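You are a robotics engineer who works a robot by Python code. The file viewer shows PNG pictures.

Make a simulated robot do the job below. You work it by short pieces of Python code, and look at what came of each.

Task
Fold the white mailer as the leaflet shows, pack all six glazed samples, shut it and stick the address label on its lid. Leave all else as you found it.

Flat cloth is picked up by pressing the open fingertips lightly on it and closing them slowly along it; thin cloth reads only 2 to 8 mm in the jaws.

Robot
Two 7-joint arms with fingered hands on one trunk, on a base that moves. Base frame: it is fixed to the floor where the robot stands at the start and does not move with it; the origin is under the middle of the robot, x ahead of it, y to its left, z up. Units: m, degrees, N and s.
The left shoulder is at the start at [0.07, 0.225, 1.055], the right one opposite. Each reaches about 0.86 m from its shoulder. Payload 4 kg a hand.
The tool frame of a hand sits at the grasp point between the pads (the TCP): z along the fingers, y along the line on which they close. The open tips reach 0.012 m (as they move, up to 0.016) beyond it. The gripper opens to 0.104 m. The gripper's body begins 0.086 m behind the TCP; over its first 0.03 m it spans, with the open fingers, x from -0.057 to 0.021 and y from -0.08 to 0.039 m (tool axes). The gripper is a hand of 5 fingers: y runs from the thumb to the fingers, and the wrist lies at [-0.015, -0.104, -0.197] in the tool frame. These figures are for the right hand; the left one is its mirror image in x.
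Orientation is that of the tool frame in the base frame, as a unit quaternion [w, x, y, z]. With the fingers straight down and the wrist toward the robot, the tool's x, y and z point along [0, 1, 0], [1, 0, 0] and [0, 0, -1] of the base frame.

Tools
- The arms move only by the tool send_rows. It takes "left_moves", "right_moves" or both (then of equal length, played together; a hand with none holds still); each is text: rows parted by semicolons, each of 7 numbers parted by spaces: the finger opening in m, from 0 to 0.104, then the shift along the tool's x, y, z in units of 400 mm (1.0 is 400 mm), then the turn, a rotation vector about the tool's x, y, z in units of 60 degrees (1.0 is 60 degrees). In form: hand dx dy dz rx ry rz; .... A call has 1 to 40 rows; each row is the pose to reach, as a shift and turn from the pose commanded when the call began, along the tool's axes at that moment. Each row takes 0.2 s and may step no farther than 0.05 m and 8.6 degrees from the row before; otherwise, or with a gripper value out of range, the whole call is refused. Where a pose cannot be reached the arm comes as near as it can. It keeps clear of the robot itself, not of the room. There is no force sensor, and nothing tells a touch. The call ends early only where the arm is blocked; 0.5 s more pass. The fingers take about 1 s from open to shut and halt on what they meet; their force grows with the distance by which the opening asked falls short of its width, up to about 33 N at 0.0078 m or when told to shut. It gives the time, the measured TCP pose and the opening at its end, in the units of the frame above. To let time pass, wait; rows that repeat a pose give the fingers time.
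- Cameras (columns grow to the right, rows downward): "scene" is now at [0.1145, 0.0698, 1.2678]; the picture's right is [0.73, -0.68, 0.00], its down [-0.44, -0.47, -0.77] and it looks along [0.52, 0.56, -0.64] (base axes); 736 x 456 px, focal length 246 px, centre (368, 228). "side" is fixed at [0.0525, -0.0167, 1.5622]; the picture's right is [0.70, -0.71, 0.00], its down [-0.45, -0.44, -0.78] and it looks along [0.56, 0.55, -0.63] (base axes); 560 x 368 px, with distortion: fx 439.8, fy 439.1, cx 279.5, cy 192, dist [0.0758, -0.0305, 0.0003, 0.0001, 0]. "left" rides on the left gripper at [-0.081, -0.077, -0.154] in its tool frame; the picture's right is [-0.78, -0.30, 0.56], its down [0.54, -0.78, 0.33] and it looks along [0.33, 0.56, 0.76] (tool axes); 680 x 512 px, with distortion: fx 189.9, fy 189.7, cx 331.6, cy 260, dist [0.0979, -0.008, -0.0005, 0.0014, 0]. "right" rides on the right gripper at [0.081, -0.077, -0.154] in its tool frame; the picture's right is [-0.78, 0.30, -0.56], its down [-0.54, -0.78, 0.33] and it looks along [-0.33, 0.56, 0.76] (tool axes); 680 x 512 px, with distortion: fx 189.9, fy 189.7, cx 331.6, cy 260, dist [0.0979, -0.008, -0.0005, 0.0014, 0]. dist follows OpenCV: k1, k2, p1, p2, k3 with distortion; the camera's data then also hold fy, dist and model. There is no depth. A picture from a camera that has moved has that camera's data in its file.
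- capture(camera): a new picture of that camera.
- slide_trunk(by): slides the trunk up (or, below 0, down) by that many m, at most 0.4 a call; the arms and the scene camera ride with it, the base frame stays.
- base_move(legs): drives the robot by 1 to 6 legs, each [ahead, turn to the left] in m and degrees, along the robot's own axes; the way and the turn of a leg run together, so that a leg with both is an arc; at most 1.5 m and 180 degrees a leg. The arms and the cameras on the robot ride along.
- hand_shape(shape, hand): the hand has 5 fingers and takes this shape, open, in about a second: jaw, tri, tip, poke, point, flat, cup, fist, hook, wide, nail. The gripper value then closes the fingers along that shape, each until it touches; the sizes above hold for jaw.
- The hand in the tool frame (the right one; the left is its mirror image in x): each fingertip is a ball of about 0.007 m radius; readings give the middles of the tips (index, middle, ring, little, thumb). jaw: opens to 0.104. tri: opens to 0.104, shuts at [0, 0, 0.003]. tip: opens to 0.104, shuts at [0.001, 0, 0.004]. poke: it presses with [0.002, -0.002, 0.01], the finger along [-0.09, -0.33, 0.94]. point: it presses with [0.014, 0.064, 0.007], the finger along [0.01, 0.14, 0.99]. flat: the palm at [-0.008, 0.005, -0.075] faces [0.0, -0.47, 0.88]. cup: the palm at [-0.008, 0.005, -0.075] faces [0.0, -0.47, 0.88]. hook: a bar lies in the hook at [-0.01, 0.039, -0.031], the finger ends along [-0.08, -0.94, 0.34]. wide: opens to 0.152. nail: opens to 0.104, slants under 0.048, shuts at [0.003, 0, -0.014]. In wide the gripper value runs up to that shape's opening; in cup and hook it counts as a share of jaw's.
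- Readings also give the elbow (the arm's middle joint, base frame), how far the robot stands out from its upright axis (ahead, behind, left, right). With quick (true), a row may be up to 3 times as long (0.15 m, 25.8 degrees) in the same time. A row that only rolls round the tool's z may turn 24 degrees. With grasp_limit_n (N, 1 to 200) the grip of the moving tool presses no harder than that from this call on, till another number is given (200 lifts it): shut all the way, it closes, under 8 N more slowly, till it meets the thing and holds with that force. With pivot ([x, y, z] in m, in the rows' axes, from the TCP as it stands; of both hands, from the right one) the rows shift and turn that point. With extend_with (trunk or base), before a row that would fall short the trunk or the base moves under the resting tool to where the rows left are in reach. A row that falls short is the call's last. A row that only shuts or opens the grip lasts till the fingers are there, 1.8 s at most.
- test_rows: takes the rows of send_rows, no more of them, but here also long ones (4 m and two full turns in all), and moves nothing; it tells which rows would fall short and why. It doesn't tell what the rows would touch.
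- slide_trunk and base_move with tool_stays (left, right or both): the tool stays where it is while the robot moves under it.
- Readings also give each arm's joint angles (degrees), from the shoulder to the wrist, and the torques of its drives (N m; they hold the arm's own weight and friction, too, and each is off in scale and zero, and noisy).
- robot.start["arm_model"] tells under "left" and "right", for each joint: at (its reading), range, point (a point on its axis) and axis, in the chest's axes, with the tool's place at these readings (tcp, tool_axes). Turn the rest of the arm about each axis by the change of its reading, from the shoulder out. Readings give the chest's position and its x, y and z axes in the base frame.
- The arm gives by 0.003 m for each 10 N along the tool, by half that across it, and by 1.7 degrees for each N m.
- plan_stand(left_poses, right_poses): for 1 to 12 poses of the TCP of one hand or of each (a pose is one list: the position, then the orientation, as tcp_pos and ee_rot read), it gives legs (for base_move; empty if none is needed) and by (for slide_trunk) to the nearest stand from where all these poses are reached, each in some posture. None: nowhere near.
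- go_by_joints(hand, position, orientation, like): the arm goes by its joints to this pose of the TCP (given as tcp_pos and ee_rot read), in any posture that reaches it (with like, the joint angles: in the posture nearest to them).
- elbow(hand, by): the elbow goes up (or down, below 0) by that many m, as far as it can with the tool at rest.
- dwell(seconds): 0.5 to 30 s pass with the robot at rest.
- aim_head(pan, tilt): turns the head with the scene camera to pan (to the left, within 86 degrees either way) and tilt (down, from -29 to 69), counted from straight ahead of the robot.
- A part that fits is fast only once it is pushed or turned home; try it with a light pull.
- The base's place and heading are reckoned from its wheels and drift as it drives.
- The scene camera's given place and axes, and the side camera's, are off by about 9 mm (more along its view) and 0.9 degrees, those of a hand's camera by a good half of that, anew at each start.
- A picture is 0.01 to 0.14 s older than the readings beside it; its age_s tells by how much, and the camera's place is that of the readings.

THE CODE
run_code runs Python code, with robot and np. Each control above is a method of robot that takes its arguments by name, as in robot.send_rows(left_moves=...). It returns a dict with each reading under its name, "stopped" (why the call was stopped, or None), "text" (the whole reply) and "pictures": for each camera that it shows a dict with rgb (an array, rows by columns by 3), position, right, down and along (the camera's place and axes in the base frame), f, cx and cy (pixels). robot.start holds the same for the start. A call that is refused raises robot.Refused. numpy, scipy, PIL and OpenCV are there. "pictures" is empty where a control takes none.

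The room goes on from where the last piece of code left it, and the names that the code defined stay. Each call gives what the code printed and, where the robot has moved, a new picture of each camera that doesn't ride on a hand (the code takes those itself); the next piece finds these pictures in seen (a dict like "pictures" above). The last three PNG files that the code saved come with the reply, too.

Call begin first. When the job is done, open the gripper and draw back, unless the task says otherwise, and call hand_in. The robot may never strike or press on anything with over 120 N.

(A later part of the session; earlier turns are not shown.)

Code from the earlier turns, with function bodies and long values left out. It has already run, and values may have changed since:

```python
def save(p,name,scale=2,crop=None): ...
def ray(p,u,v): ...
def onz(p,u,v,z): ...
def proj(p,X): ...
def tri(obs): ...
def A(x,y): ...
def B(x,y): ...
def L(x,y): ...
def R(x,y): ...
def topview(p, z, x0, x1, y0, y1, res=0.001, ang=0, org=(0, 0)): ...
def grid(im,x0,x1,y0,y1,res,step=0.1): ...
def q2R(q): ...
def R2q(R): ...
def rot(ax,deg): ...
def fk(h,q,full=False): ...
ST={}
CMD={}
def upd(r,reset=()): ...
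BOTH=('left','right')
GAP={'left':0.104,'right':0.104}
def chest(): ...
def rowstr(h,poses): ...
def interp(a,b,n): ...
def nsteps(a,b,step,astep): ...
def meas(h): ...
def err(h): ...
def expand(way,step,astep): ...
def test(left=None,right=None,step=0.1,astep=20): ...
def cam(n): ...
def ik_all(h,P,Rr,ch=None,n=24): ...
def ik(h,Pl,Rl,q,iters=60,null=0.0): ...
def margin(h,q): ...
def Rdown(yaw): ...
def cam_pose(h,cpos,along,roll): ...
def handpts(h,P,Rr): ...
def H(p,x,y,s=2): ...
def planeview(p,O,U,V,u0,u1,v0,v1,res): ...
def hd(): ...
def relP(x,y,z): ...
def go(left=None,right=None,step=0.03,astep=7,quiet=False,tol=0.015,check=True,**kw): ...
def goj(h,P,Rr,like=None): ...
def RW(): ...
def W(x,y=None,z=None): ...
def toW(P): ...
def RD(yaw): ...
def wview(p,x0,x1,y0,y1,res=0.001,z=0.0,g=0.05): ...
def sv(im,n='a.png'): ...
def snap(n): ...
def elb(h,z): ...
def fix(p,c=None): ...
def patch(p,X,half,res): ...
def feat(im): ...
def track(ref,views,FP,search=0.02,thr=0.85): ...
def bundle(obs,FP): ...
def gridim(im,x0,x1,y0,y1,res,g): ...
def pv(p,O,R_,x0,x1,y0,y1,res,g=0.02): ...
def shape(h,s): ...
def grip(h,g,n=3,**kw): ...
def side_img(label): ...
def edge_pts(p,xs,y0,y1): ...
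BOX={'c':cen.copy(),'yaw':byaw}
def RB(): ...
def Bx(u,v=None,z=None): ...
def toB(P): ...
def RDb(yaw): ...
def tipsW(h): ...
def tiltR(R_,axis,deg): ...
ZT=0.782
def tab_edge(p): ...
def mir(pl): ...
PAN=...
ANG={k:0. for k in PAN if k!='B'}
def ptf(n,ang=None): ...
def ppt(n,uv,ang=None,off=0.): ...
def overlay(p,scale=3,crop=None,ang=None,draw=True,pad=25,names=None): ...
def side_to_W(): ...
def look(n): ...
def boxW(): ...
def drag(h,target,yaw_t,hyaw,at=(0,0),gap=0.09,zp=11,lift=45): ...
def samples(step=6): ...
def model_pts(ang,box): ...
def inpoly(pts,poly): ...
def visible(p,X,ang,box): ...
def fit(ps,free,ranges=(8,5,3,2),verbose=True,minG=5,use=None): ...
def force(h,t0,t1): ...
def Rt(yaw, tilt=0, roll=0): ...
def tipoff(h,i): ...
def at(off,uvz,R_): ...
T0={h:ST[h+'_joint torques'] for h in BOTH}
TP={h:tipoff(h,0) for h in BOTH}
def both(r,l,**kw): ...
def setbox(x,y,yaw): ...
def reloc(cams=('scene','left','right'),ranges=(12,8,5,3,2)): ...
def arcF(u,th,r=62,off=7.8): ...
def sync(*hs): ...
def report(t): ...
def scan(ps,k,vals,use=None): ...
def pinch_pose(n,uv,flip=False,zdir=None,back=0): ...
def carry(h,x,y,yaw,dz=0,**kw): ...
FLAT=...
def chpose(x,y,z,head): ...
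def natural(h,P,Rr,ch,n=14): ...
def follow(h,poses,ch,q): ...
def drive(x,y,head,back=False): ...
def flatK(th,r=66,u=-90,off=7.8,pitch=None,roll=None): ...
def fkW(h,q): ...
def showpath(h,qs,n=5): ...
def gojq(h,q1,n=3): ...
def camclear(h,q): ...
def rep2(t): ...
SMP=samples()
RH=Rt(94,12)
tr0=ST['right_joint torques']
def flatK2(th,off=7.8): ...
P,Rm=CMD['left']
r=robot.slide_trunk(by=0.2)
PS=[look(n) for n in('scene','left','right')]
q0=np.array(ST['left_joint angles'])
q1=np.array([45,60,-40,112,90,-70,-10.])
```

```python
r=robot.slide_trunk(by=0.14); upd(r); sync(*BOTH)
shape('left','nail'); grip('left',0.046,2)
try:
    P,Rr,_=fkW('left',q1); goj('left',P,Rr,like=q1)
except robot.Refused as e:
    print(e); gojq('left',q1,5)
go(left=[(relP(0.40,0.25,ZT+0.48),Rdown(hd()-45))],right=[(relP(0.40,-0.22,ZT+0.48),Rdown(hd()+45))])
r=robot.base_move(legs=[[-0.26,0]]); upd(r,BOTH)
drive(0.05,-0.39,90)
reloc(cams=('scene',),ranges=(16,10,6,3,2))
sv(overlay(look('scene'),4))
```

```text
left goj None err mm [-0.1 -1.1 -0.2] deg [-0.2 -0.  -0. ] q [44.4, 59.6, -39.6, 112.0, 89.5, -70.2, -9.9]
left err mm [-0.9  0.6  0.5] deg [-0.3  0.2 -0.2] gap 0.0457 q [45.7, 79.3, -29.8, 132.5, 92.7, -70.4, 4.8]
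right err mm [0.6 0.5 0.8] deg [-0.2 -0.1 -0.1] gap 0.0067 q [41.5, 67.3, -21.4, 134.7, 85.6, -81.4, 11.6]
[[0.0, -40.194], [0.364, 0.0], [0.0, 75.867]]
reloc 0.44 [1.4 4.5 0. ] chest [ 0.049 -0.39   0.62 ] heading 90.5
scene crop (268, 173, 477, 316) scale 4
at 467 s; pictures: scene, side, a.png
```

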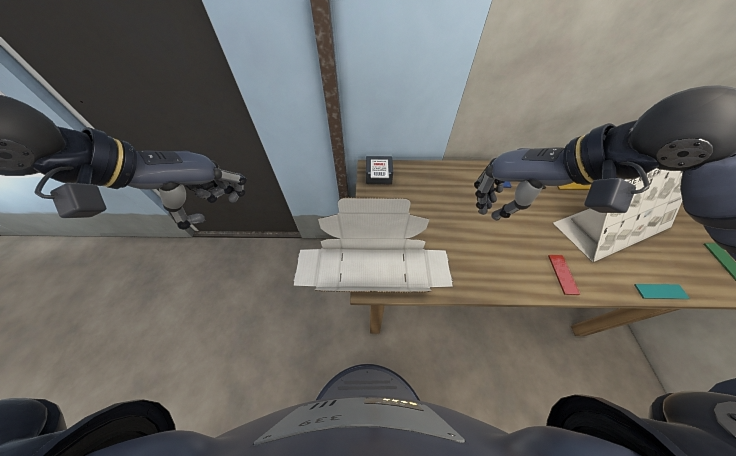

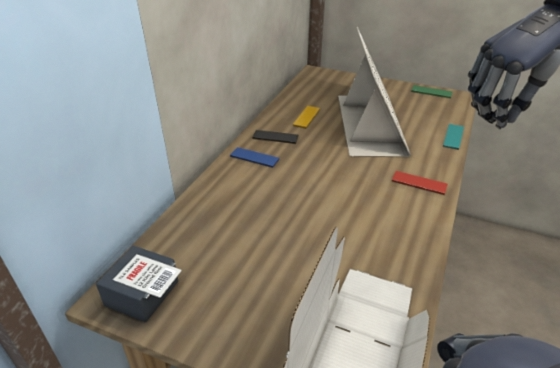

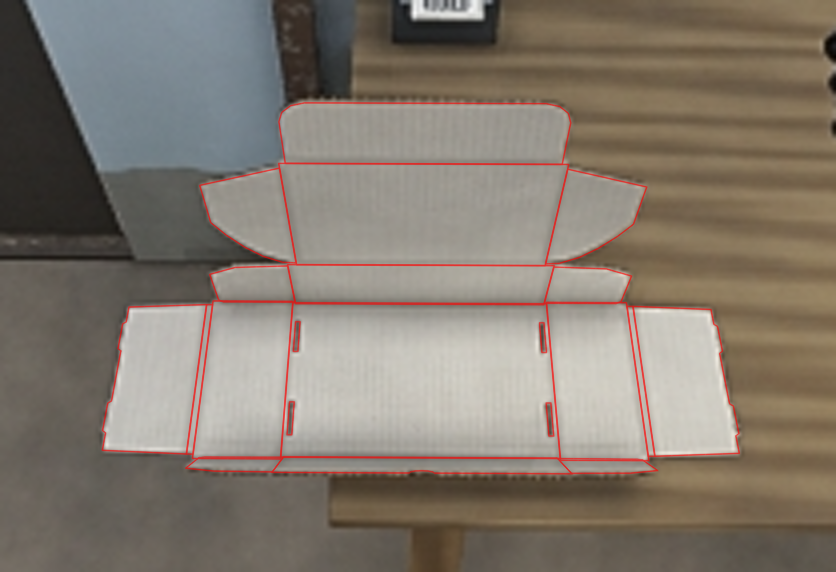

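```python
r=robot.slide_trunk(by=-0.25); upd(r); sync(*BOTH)
def hold(h,u,v,R_,gap=0.012,press=9,above=120):
    go(**{h:[(Bx(u,v,above),R_,gap)]},quiet=True); sync(h)
    tips=np.array(ST[h+'_fingertips']); zc=9.5-(tips@R_.T)[:,2].min()*1000
    go(**{h:[(Bx(u,v,zc+8),R_)]},step=0.015,quiet=True); T0[h]=ST[h+'_joint torques']
    go(**{h:[(Bx(u,v,zc-press),R_)]},step=0.004,quiet=True)
    print('hold',h,force(h,T0[h],ST[h+'_joint torques']),toB(tipsW(h))[:,2].round(1),ST[h+'_joint angles'])
def unhold(h,up=110):
    P,Rm=CMD[h]; go(**{h:[(P+[0,0,0.02],Rm)]},step=0.006,quiet=True); go(**{h:[(P+[0,0,up/1000],Rm)]},step=0.025,quiet=True)
PS=[look(n) for n in('scene','left','right')]; fit(PS,['x','y','yaw','K','D','F'])
hold('right',35,5,Rt(165,0,-6))
THL=tipoff('left',4); print(THL); R_=Rt(75,25)
go(left=[at(THL,(-55,-165,130),R_),at(THL,arcF(-55,58,90,24),R_),at(THL,arcF(-55,56,62,13),R_)],step=0.02); tl0=ST['left_joint torques']; tr0=T0['right']
for ts in ((66,76,86,96),(104,112,120)):
    go(left=[at(THL,arcF(-55,t,62),R_) for t in ts],step=0.006,quiet=True); rep2(ts[-1])
ANG['F']=120
PS=[look(n) for n in('scene','left','right')]; scan(PS,'F',np.arange(100,135,1.)); fit(PS,['x','y','yaw','F'])
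sv(overlay(PS[0],4)); sv(overlay(PS[2],2,crop=(0,0,680,512)),'b.png')
```

```text
fit n 2733 med 0.32 (array([0.0687, 0.1287]), np.float64(-0.61)) {'K': 90.7, 'D': -0.4, 'F': 61.7}
hold right [ 0.6  0.1 13.6] [ 8.9 11.  15.5 30.4 11. ] [41.9, 30.1, -51.6, 96.5, 62.5, -65.2, -29.4]
[-0.0008 -0.0311 -0.0145]
left hand would fall short: row 4, 5, 6, 7, 8, 9, 10, 11, 12, 13, 14, 15, 16, 17, 18, 19 (row 4: joint 4 at its end (1 is at the shoulder); short by 0.005 m and 1.0 degrees; another posture of the arm reaches the last pose; with extend_with the robot looks for a place from which the rows are in reach)
left fingertips at the last pose, as now bent (base frame): [[0.398, 0.065, 0.852], [0.393, 0.019, 0.867], [0.378, 0.011, 0.873], [0.367, 0.005, 0.879], [0.404, 0.009, 0.827]]
Traceback (most recent call last):
  File "code66", line 14, in <module>
    go(left=[at(THL,(-55,-165,130),R_),at(THL,arcF(-55,58,90,24),R_),at(THL,arcF(-55,56,62,13),R_)],step=0.02); tl0=ST['left_joint torques']; tr0=T0['right']
    ~~^^^^^^^^^^^^^^^^^^^^^^^^^^^^^^^^^^^^^^^^^^^^^^^^^^^^^^^^^^^^^^^^^^^^^^^^^^^^^^^^^^^^^^^^^^^^^^^^^^^^^^^^
  File "code13", line 12, in go
    print(t['text']); raise RuntimeError('not in reach')
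                      ^^^^^^^^^^^^^^^^^^^^^^^^^^^^^^^^^^
RuntimeError: not in reach
at 478 s; pictures: scene, side
```

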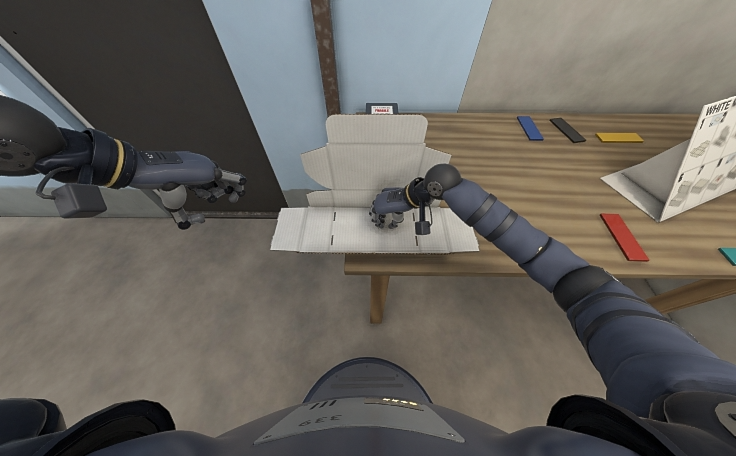

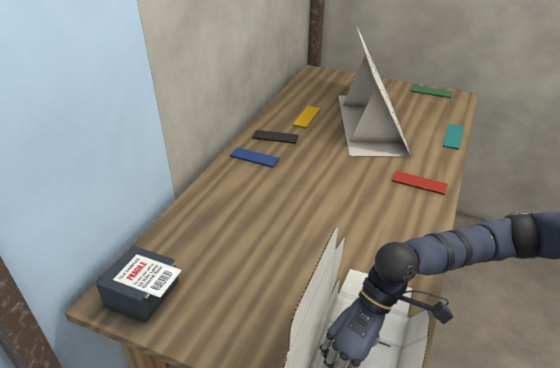

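```python
unhold('right',30); r=robot.slide_trunk(by=0.08); upd(r); sync(*BOTH)
hold('right',35,2,Rt(165,0,-2),press=10)
R_=Rt(72,15)
go(left=[at(THL,(-55,-150,110),R_),at(THL,arcF(-55,58,85,24),R_),at(THL,arcF(-55,57,62,13),R_)],step=0.02); tl0=ST['left_joint torques']; tr0=T0['right']
for ts in ((66,76,86,96),(104,112,120)):
    go(left=[at(THL,arcF(-55,t,62),R_) for t in ts],step=0.006,quiet=True); rep2(ts[-1])
ANG['F']=120
PS=[look(n) for n in('scene','left','right')]; scan(PS,'F',np.arange(100,135,1.)); fit(PS,['x','y','yaw','F'])
sv(overlay(PS[0],4)); sv(overlay(PS[2],2,crop=(0,0,680,512)),'b.png')
```

```text
hold right [-0.8  0.5 16.3] [10.5 11.1 14.5 28.5 12. ] [36.9, 27.2, -53.0, 85.8, 64.2, -58.5, -37.2]
left err mm [-1.2 -0.6  1.8] deg [ 0.1  0.1 -0.3] gap 0.0457 q [19.7, 29.9, -65.0, 118.6, -10.9, -66.0, 56.5]
96 Rtips z [ 9.9 10.2 10.4] [-4.4  3.5 14.2] L [-0.9 -8.1 -2.3] [-0.6 -1.1  1.6] [[0.0084, -0.0041, -0.0464], [0.025, -0.0075, -0.0549]] [-0.32 -0.19  0.19]
120 Rtips z [10.  10.3 10.5] [-3.6  4.1 16.1] L [ -1.3 -10.7  -1.8] [-1.4 -1.4  0.7] [[0.0084, -0.0041, -0.0464], [0.025, -0.0075, -0.0549]] [-0.31 -0.17  0.19]
fit n 1316 med 0.27 (array([0.0695, 0.1304]), np.float64(-0.73)) {'F': 121.6}
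scene crop (253, 121, 493, 291) scale 4
right crop (0, 0, 680, 512) scale 2
at 495 s; pictures: scene, side, a.png, b.png
```

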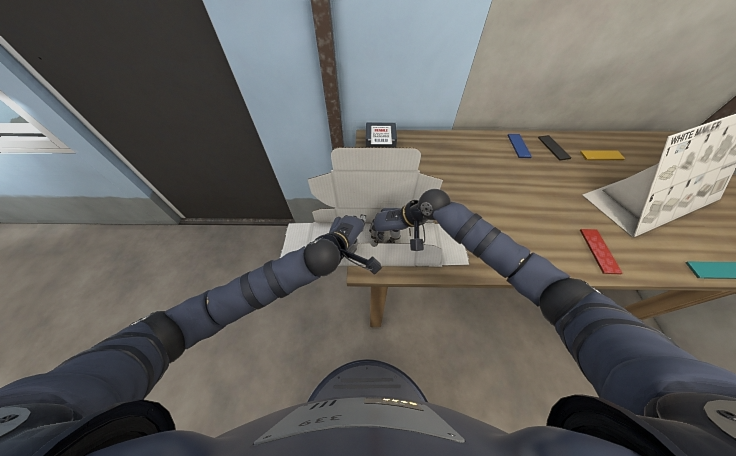

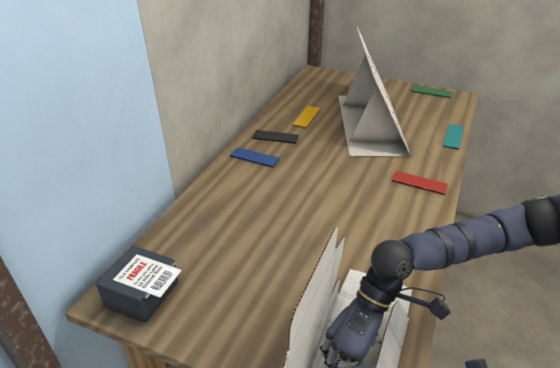

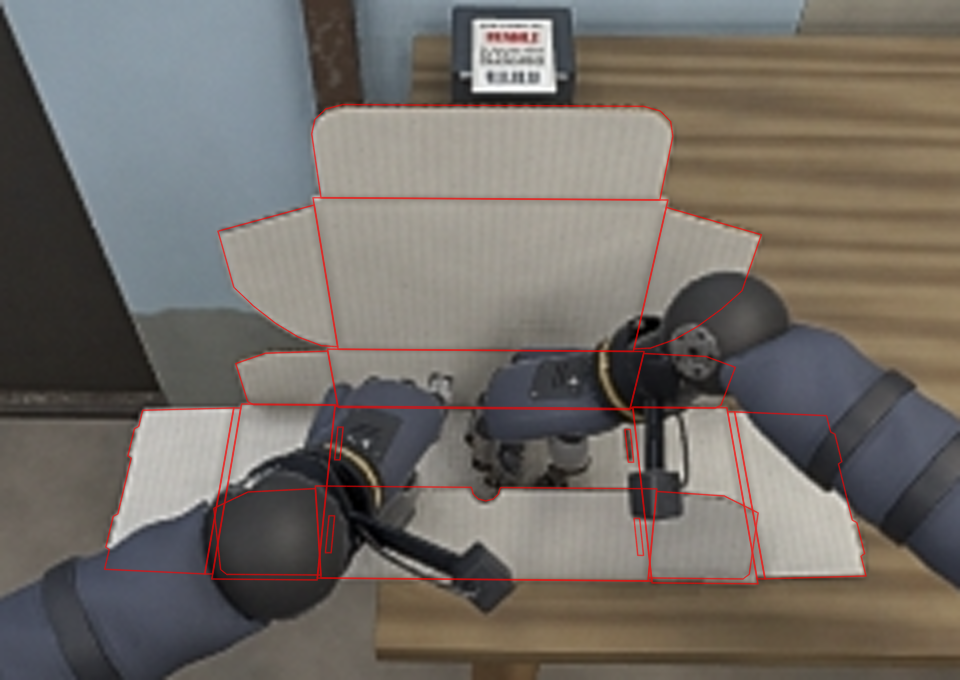

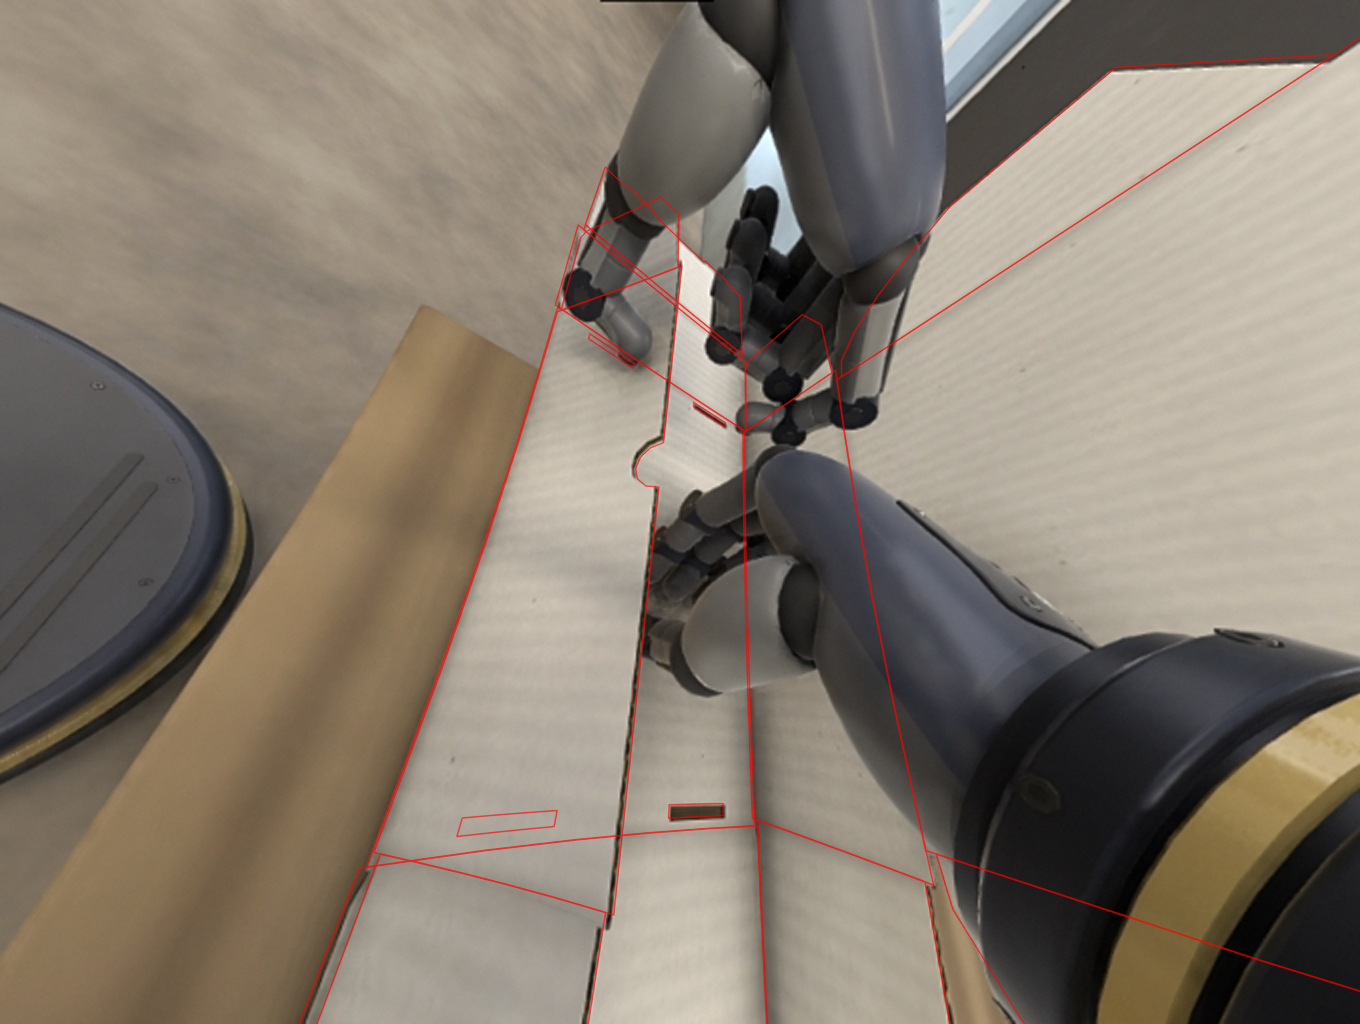

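```python
go(left=[at(THL,arcF(-55,t,62),R_) for t in (124,128)],step=0.004,quiet=True)
PS=[look(n) for n in('scene','left','right')]; ANG['F']=129; fit(PS,['F'],ranges=(4,3,2))
go(left=[at(THL,arcF(-55,t,62),R_) for t in (118,108,98,90,82)],step=0.007,quiet=True)
tp=toB(tipsW('left'))[4]; go(left=[at(THL,tp+[0,0,50],R_),at(THL,tp+[-70,0,70],R_)],step=0.012,quiet=True)
PS=[look(n) for n in('scene','left','right')]; print(scan(PS,'F',np.arange(70,110,1.))); fit(PS,['x','y','yaw','F','K','D'],ranges=(4,3,2))
sv(overlay(PS[0],4)); sv(overlay(PS[2],2,crop=(0,0,680,512)),'b.png')
```

```text
fit n 1272 med 0.31 (array([0.0695, 0.1304]), np.float64(-0.73)) {'F': 128.4}
88.0
fit n 1518 med 0.25 (array([0.0698, 0.1307]), np.float64(-0.66)) {'F': 87.2, 'K': 91.1, 'D': -0.3}
scene crop (253, 122, 494, 291) scale 4
right crop (0, 0, 680, 512) scale 2
at 502 s; pictures: scene, side, a.png, b.png
```

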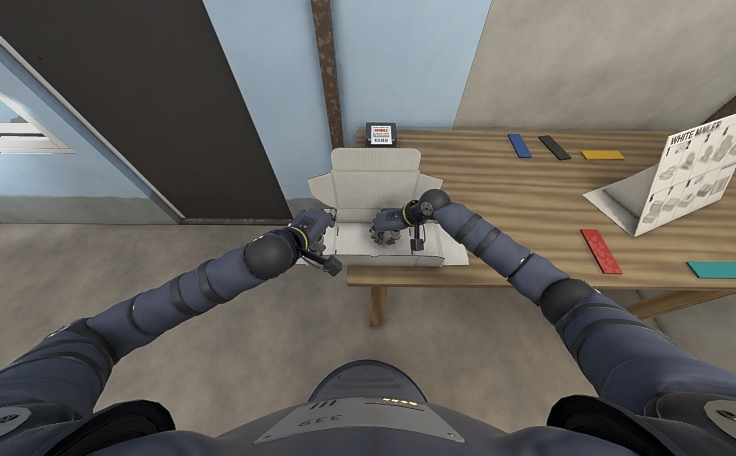

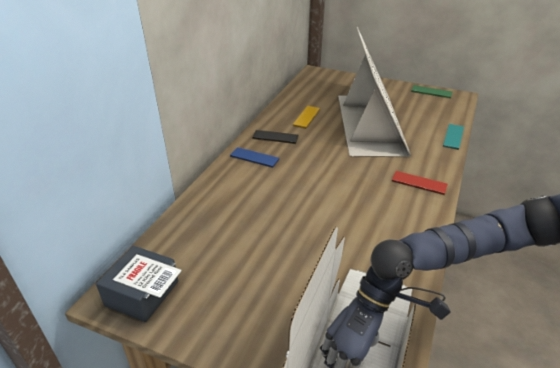

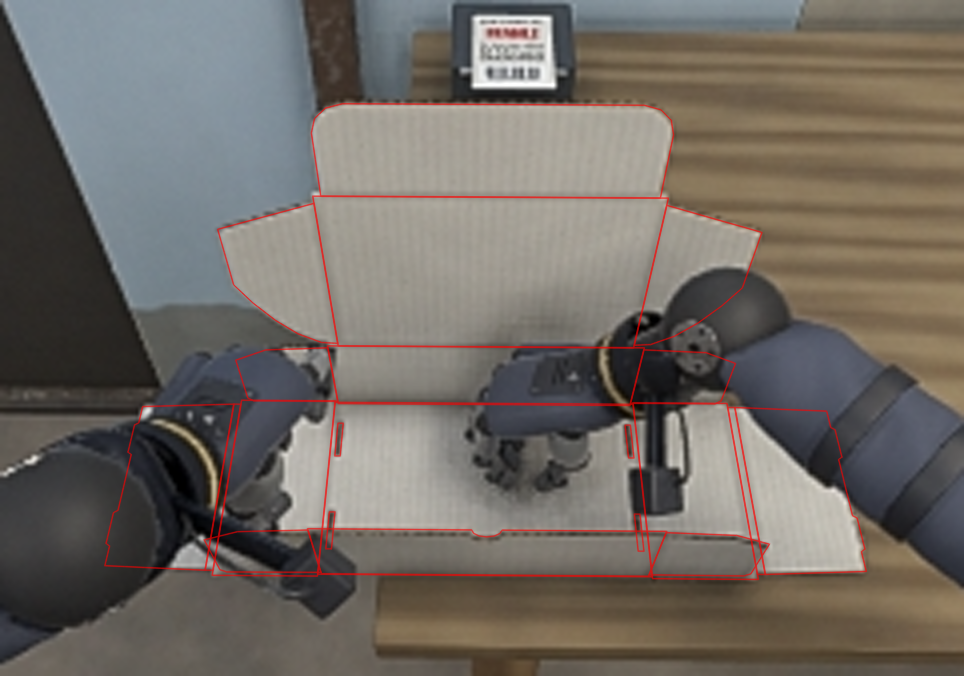

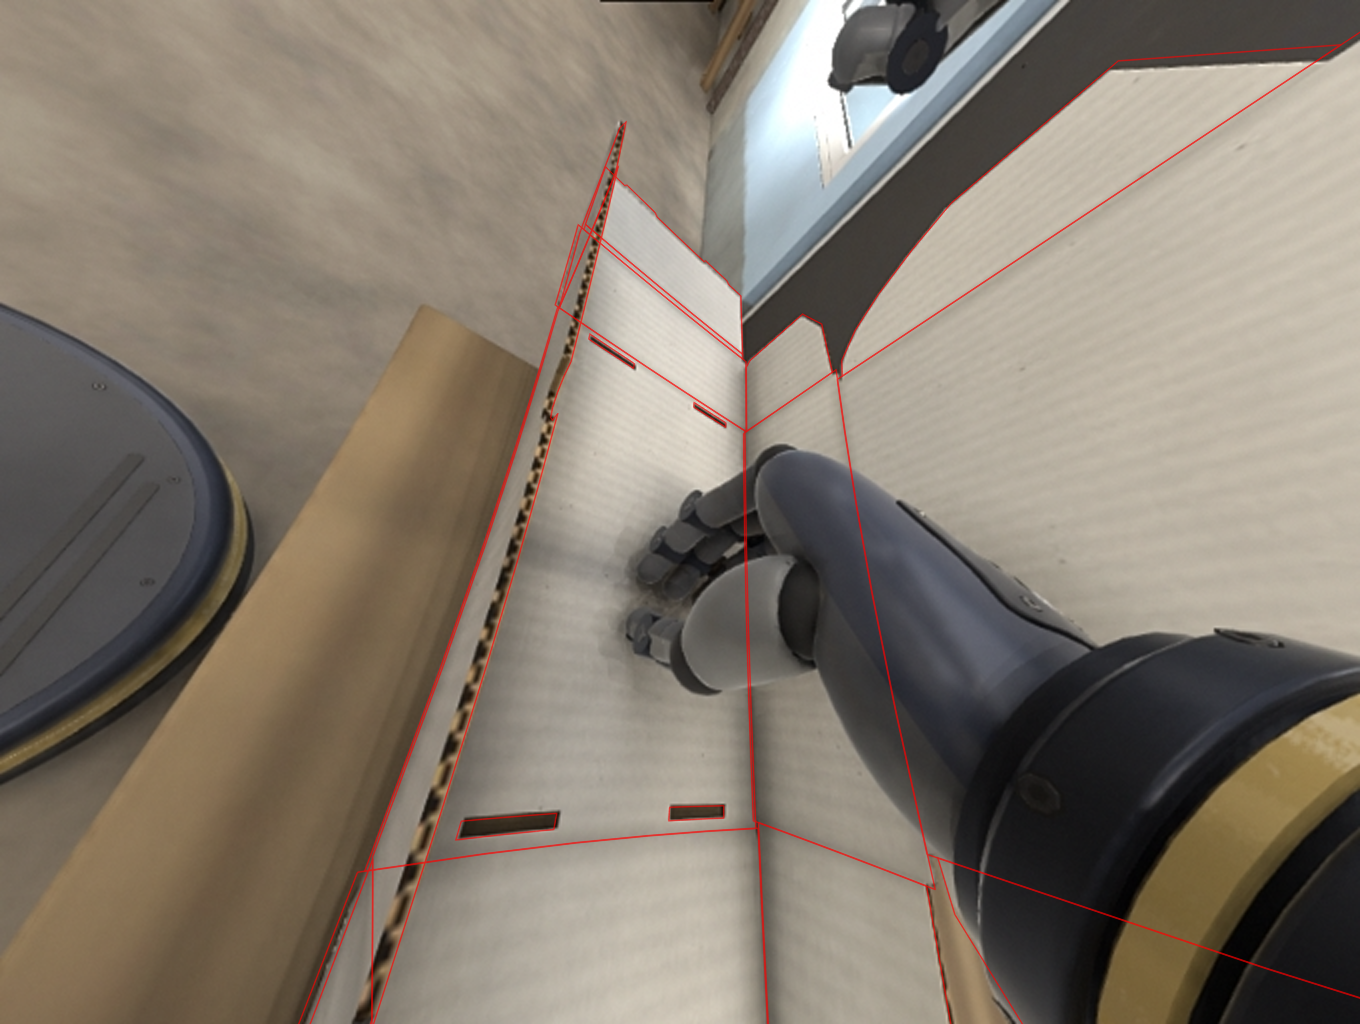

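```python
tp=np.array(arcF(-55,80,62))
go(left=[at(THL,tp+[0,0,50],R_),at(THL,tp,R_)],step=0.015,quiet=True)
go(left=[at(THL,arcF(-55,t,62),R_) for t in (90,100,110,120,127,131)],step=0.006,quiet=True)
go(left=[at(THL,arcF(-55,t,62),R_) for t in (120,110,100,92,84)],step=0.007,quiet=True)
tp=toB(tipsW('left'))[4]; go(left=[at(THL,tp+[0,0,50],R_),at(THL,tp+[-140,30,70],R_)],step=0.015,quiet=True)
shape('left','poke'); upd(robot.dwell(seconds=1.0)); GAP['left']=0.0; TP['left']=tipoff('left',0); print(ST['left_fingertips'])
PS=[look(n) for n in('scene','left','right')]; fit(PS,['x','y','yaw','F','K','D'],ranges=(4,3,2))
def earpt(su,sv_,th,r=58,z=48,off=7.8):
    t=np.radians(th); d=np.array([su*np.cos(t),-sv_*np.sin(t)]); n=np.array([su*np.sin(t),sv_*np.cos(t)])
    q=np.array([su*118,sv_*76.5])+r*d+off*n; return (q[0],q[1],z)
RE=Rt(5,35,25)
go(left=[at(TP['left'],(-260,60,130),RE),at(TP['left'],(-235,100,52),RE)],step=0.025)
go(left=[at(TP['left'],earpt(-1,1,0,off=20),RE)],step=0.01)
PS=[look(n) for n in('scene','left','right')]
sv(overlay(PS[0],4,pad=50)); sv(overlay(PS[1],2,crop=(0,0,680,512)),'b.png')
```

```text
[[-0.0036, 0.0001, 0.0027], [0.0085, -0.0036, -0.047], [0.0249, -0.0064, -0.056], [0.0371, -0.0085, -0.0623], [-0.0055, -0.0028, -0.0413]]
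fit n 1574 med 0.28 (array([0.0696, 0.1305]), np.float64(-0.75)) {'F': 93.8, 'K': 90.6, 'D': 0.0}
left err mm [-1.3  0.4 -0.1] deg [ 0.1  0.2 -0. ] gap 0.0 q [69.6, 40.0, -118.2, 52.5, 27.3, 54.1, 27.3]
left err mm [-1.3 -0.5  1.4] deg [-0.1  0.4 -0. ] gap 0.0 q [68.9, 37.9, -115.2, 59.4, 28.1, 45.1, 24.5]
scene crop (228, 97, 518, 316) scale 4
left crop (0, 0, 680, 512) scale 2
at 521 s; pictures: scene, side, a.png, b.png
```

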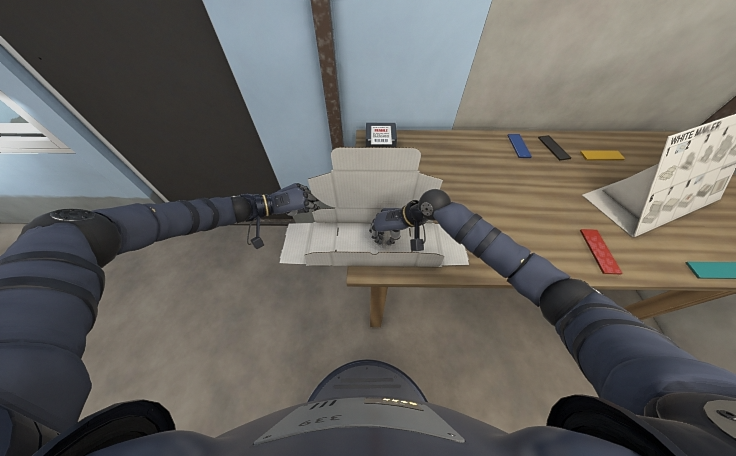

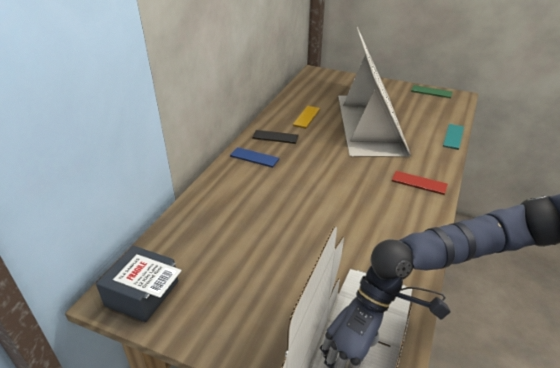

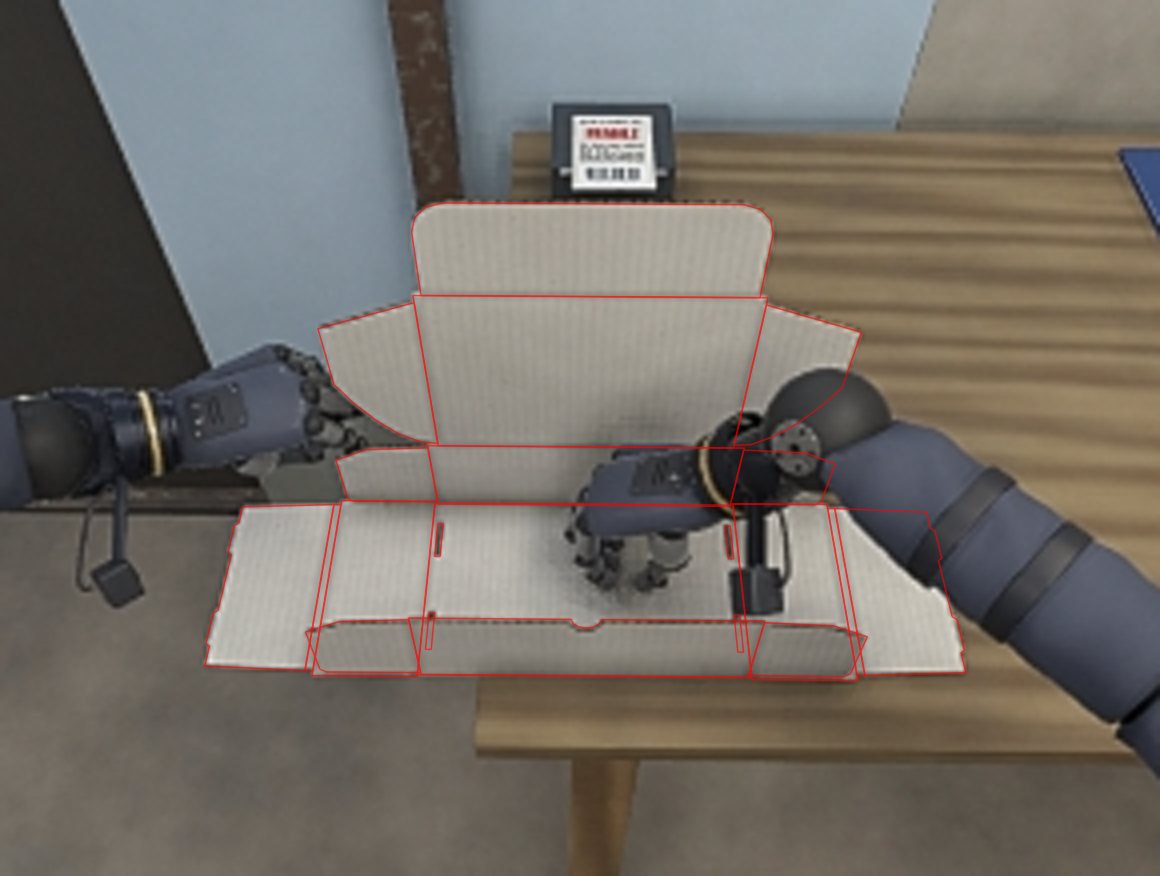

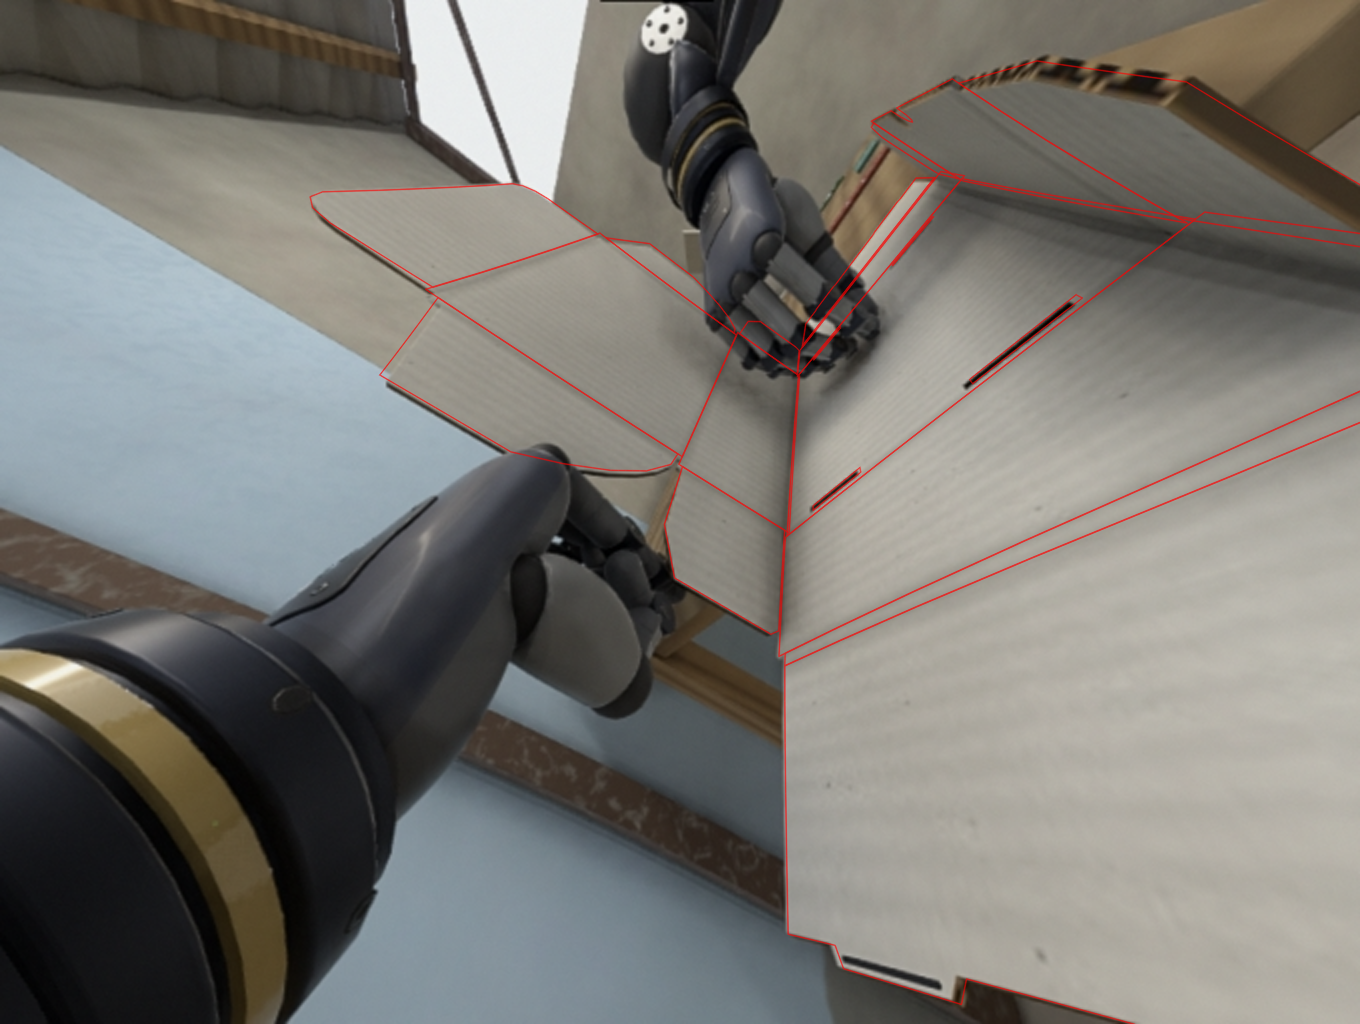

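```python
def hand_model(h,P,Rm):
    s=1 if h=='right' else -1
    pts={'cam':(0.081,-0.077,-0.154),'wrist':(-0.015,-0.104,-0.197),'litMCP':(-0.045,0.025,-0.09),'litPIP':(-0.043,0.028,-0.058),'idxMCP':(0.013,0.027,-0.082),'thIP':(0.01,-0.028,-0.036)}
    return {k:toB(P+Rm@(np.array(v)*[s,1,1])).round(0).tolist() for k,v in pts.items()}
def REar(h,th):
    f=np.clip((th-25)/70,0,1); tilt=35-15*f; roll=25-13*f
    return Rt(5,tilt,roll) if h=='left' else Rt(175,tilt,-roll)
for th in (0,25,50,75,100,128):
    print(th,np.round(earpt(-1,1,th)),hand_model('left',*at(TP['left'],earpt(-1,1,th),REar('left',th))))
```

```text
0 [-176.   84.   48.] {'cam': [-289.0, -63.0, 93.0], 'wrist': [-363.0, 0.0, 143.0], 'litMCP': [-216.0, 86.0, 148.0], 'litPIP': [-197.0, 99.0, 125.0], 'idxMCP': [-192.0, 38.0, 123.0], 'thIP': [-215.0, 59.0, 58.0]}
25 [-174.   59.   48.] {'cam': [-287.0, -88.0, 93.0], 'wrist': [-361.0, -25.0, 143.0], 'litMCP': [-214.0, 60.0, 148.0], 'litPIP': [-195.0, 74.0, 125.0], 'idxMCP': [-190.0, 13.0, 123.0], 'thIP': [-213.0, 33.0, 58.0]}
50 [-161.   37.   48.] {'cam': [-276.0, -101.0, 114.0], 'wrist': [-342.0, -31.0, 165.0], 'litMCP': [-192.0, 48.0, 151.0], 'litPIP': [-175.0, 59.0, 125.0], 'idxMCP': [-172.0, -2.0, 127.0], 'thIP': [-201.0, 14.0, 64.0]}
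75 [-141.   22.   48.] {'cam': [-254.0, -105.0, 135.0], 'wrist': [-313.0, -29.0, 185.0], 'litMCP': [-162.0, 42.0, 152.0], 'litPIP': [-147.0, 50.0, 124.0], 'idxMCP': [-146.0, -10.0, 131.0], 'thIP': [-179.0, 2.0, 69.0]}
100 [-116.   18.   48.] {'cam': [-225.0, -100.0, 151.0], 'wrist': [-279.0, -20.0, 200.0], 'litMCP': [-129.0, 45.0, 151.0], 'litPIP': [-116.0, 51.0, 122.0], 'idxMCP': [-116.0, -9.0, 133.0], 'thIP': [-153.0, 0.0, 73.0]}
128 [-88.  26.  48.] {'cam': [-198.0, -92.0, 151.0], 'wrist': [-252.0, -12.0, 200.0], 'litMCP': [-102.0, 53.0, 151.0], 'litPIP': [-89.0, 59.0, 122.0], 'idxMCP': [-88.0, -1.0, 133.0], 'thIP': [-126.0, 8.0, 73.0]}
at 521 s; pictures: none, as the robot has not moved
```

```python
def earpose(h,su,sv_,th,Rf,**kw): return at(TP[h],earpt(su,sv_,th,**kw),Rf(h,th))
def views(ns=('scene','left','right')): return [look(n) for n in ns]
tl0=ST['left_joint torques']
go(left=[earpose('left',-1,1,t,REar) for t in range(0,61,10)],step=0.006,quiet=True); rep2(60)
ANG['KL']=60; PS=views(); scan(PS,'KL',np.arange(30,85,1.)); fit(PS,['K','D','KL'],ranges=(5,3,2)); sv(overlay(PS[0],4,pad=30),'c.png')
go(left=[earpose('left',-1,1,t,REar) for t in (70,80,90,100,110,118,124)],step=0.006,quiet=True); rep2(124)
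ANG['KL']=124; PS=views(); scan(PS,'KL',np.arange(100,140,1.)); fit(PS,['K','D','KL'],ranges=(5,3,2)); sv(overlay(PS[2],2,crop=(0,0,680,512)),'b.png')
go(left=[earpose('left',-1,1,t,REar) for t in (112,100,88,76,66)],step=0.008,quiet=True)
PS=views(); scan(PS,'KL',np.arange(60,115,1.)); fit(PS,['x','y','yaw','K','D','KL'],ranges=(5,3,2)); sv(overlay(PS[0],4,pad=30))
```

```text
60 Rtips z [8.5 8.9 9.1] [-0.1  1.6 18. ] L [-3.4  2.   2.2] [-1.8  1.9 -0.1] [[0.0085, -0.0036, -0.047], [0.0249, -0.0064, -0.056]] [-0.39 -0.08  0.38]
fit n 1145 med 0.35 (array([0.0696, 0.1305]), np.float64(-0.75)) {'K': 99.4, 'D': -9.5, 'KL': 53.5}
scene crop (248, 119, 498, 296) scale 4
124 Rtips z [9.3 7.9 9.7] [-1.3  3.6 16.1] L [-4.7 -3.4  3.3] [-0.8 -0.6  0.1] [[0.0085, -0.0036, -0.047], [0.0249, -0.0064, -0.056]] [-0.35 -0.04  0.41]
fit n 574 med 0.52 (array([0.0696, 0.1305]), np.float64(-0.75)) {'K': 100.9, 'D': -11.2, 'KL': 123.2}
right crop (0, 0, 680, 512) scale 2
fit n 949 med 0.39 (array([0.0723, 0.1336]), np.float64(-3.0)) {'K': 107.0, 'D': -16.7, 'KL': 66.1}
scene crop (249, 122, 499, 298) scale 4
at 530 s; pictures: scene, side, c.png, b.png, a.png
```

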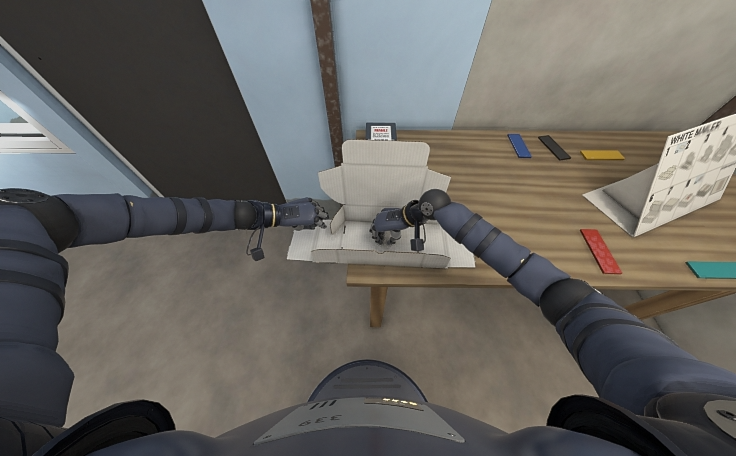

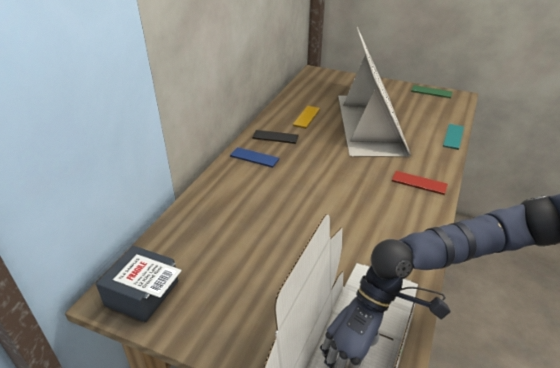

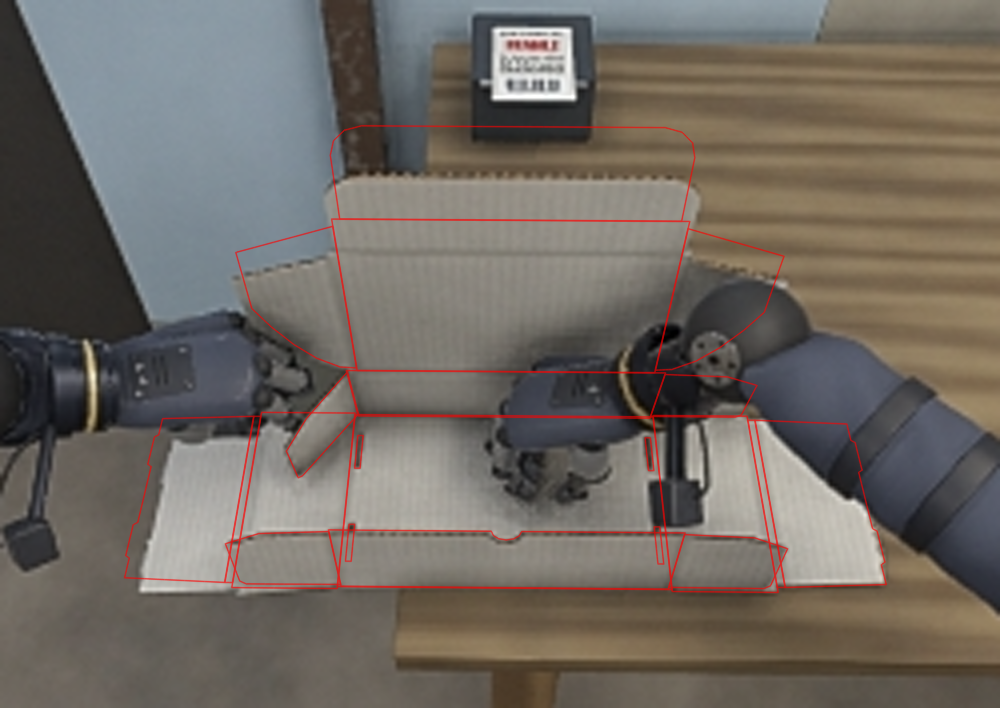

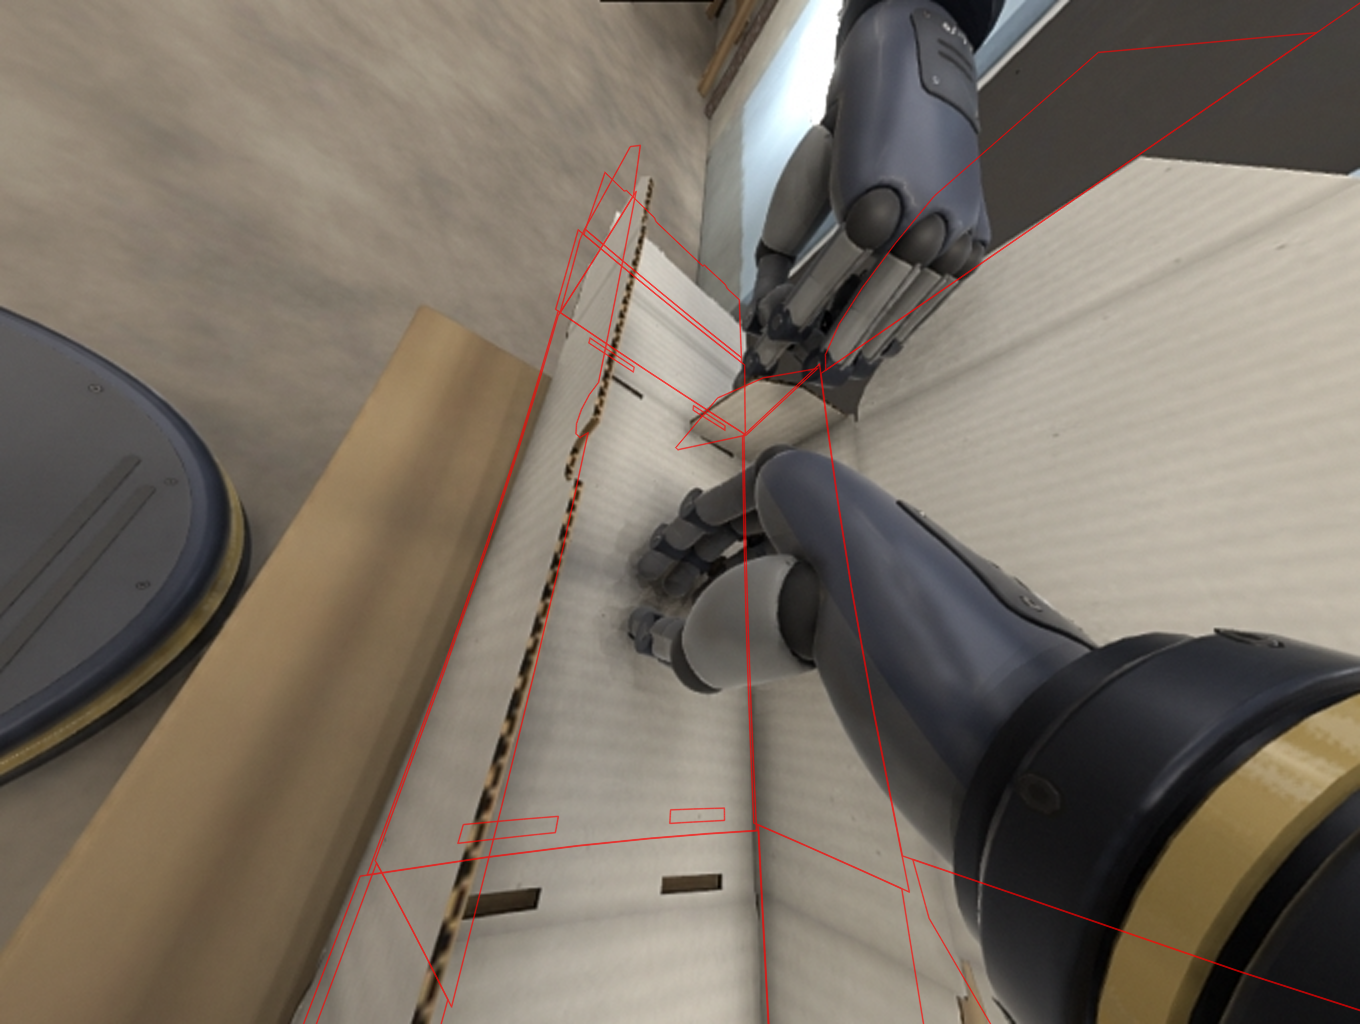

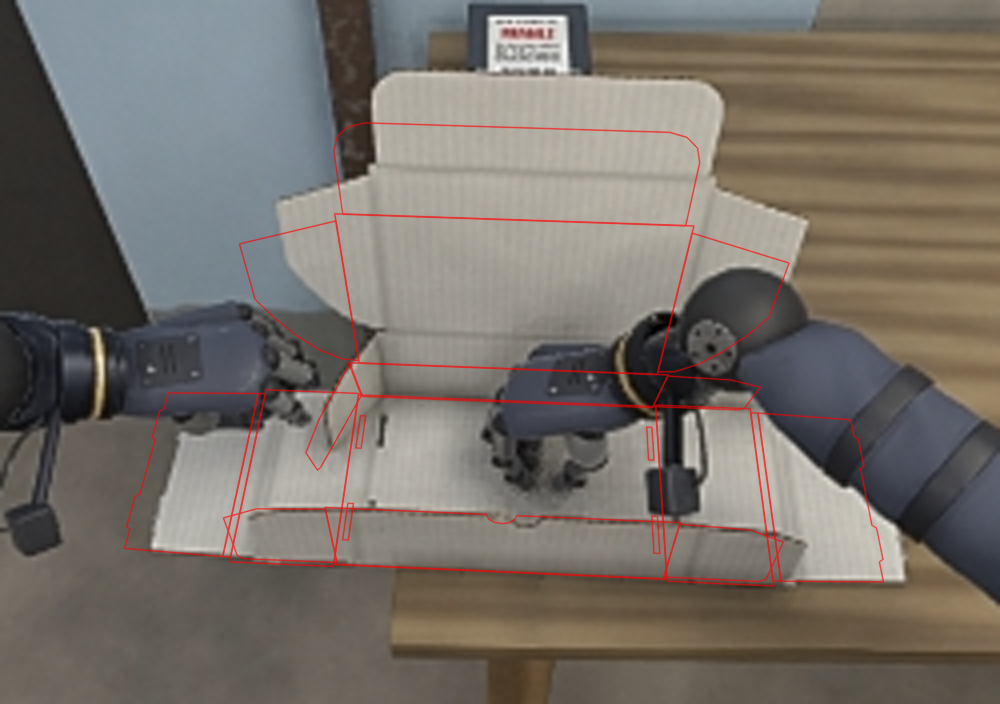

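```python
def shiftbox(du_,dv_,dyaw=0):
    BOX['c']=Bx(du_,dv_,0); BOX['yaw']+=dyaw
ANG.update(K=89,D=0,T=0,KL=80); shiftbox(17,2,0)
PS=views()
fit(PS,['x','y','yaw','K','F'],ranges=(10,6,4,2),use=['B','F','FL','FR','SR','IR','D','DL','DR','T'])
scan(PS,'KL',np.arange(50,115,1.)); fit(PS,['x','y','yaw','K','D','F','KL','SL'],ranges=(4,3,2))
sv(overlay(PS[0],4,pad=30)); sv(overlay(PS[1],2,crop=(0,0,680,512)),'b.png'); sv(overlay(PS[2],2,crop=(0,0,680,512)),'c.png')
print(toB(tipsW('right')).round(0),toB(tipsW('left'))[0])
```

```text
fit n 1256 med 0.25 (array([0.088 , 0.1331]), np.float64(-3.26)) {'K': 85.3, 'F': 93.7}
fit n 1750 med 0.27 (array([0.089 , 0.1332]), np.float64(-3.39)) {'K': 87.0, 'D': -2.4, 'F': 93.6, 'KL': 64.1, 'SL': -2.1}
scene crop (255, 108, 505, 298) scale 4
left crop (0, 0, 680, 512) scale 2
right crop (0, 0, 680, 512) scale 2
[[ 3. -6.  9.]
 [ 4. 12. 11.]
 [ 7. 27. 14.]
 [ 8. 42. 28.]
 [28. -6. 11.]] [-168.655    17.331    49.0976]
at 530 s; pictures: a.png, b.png, c.png
```

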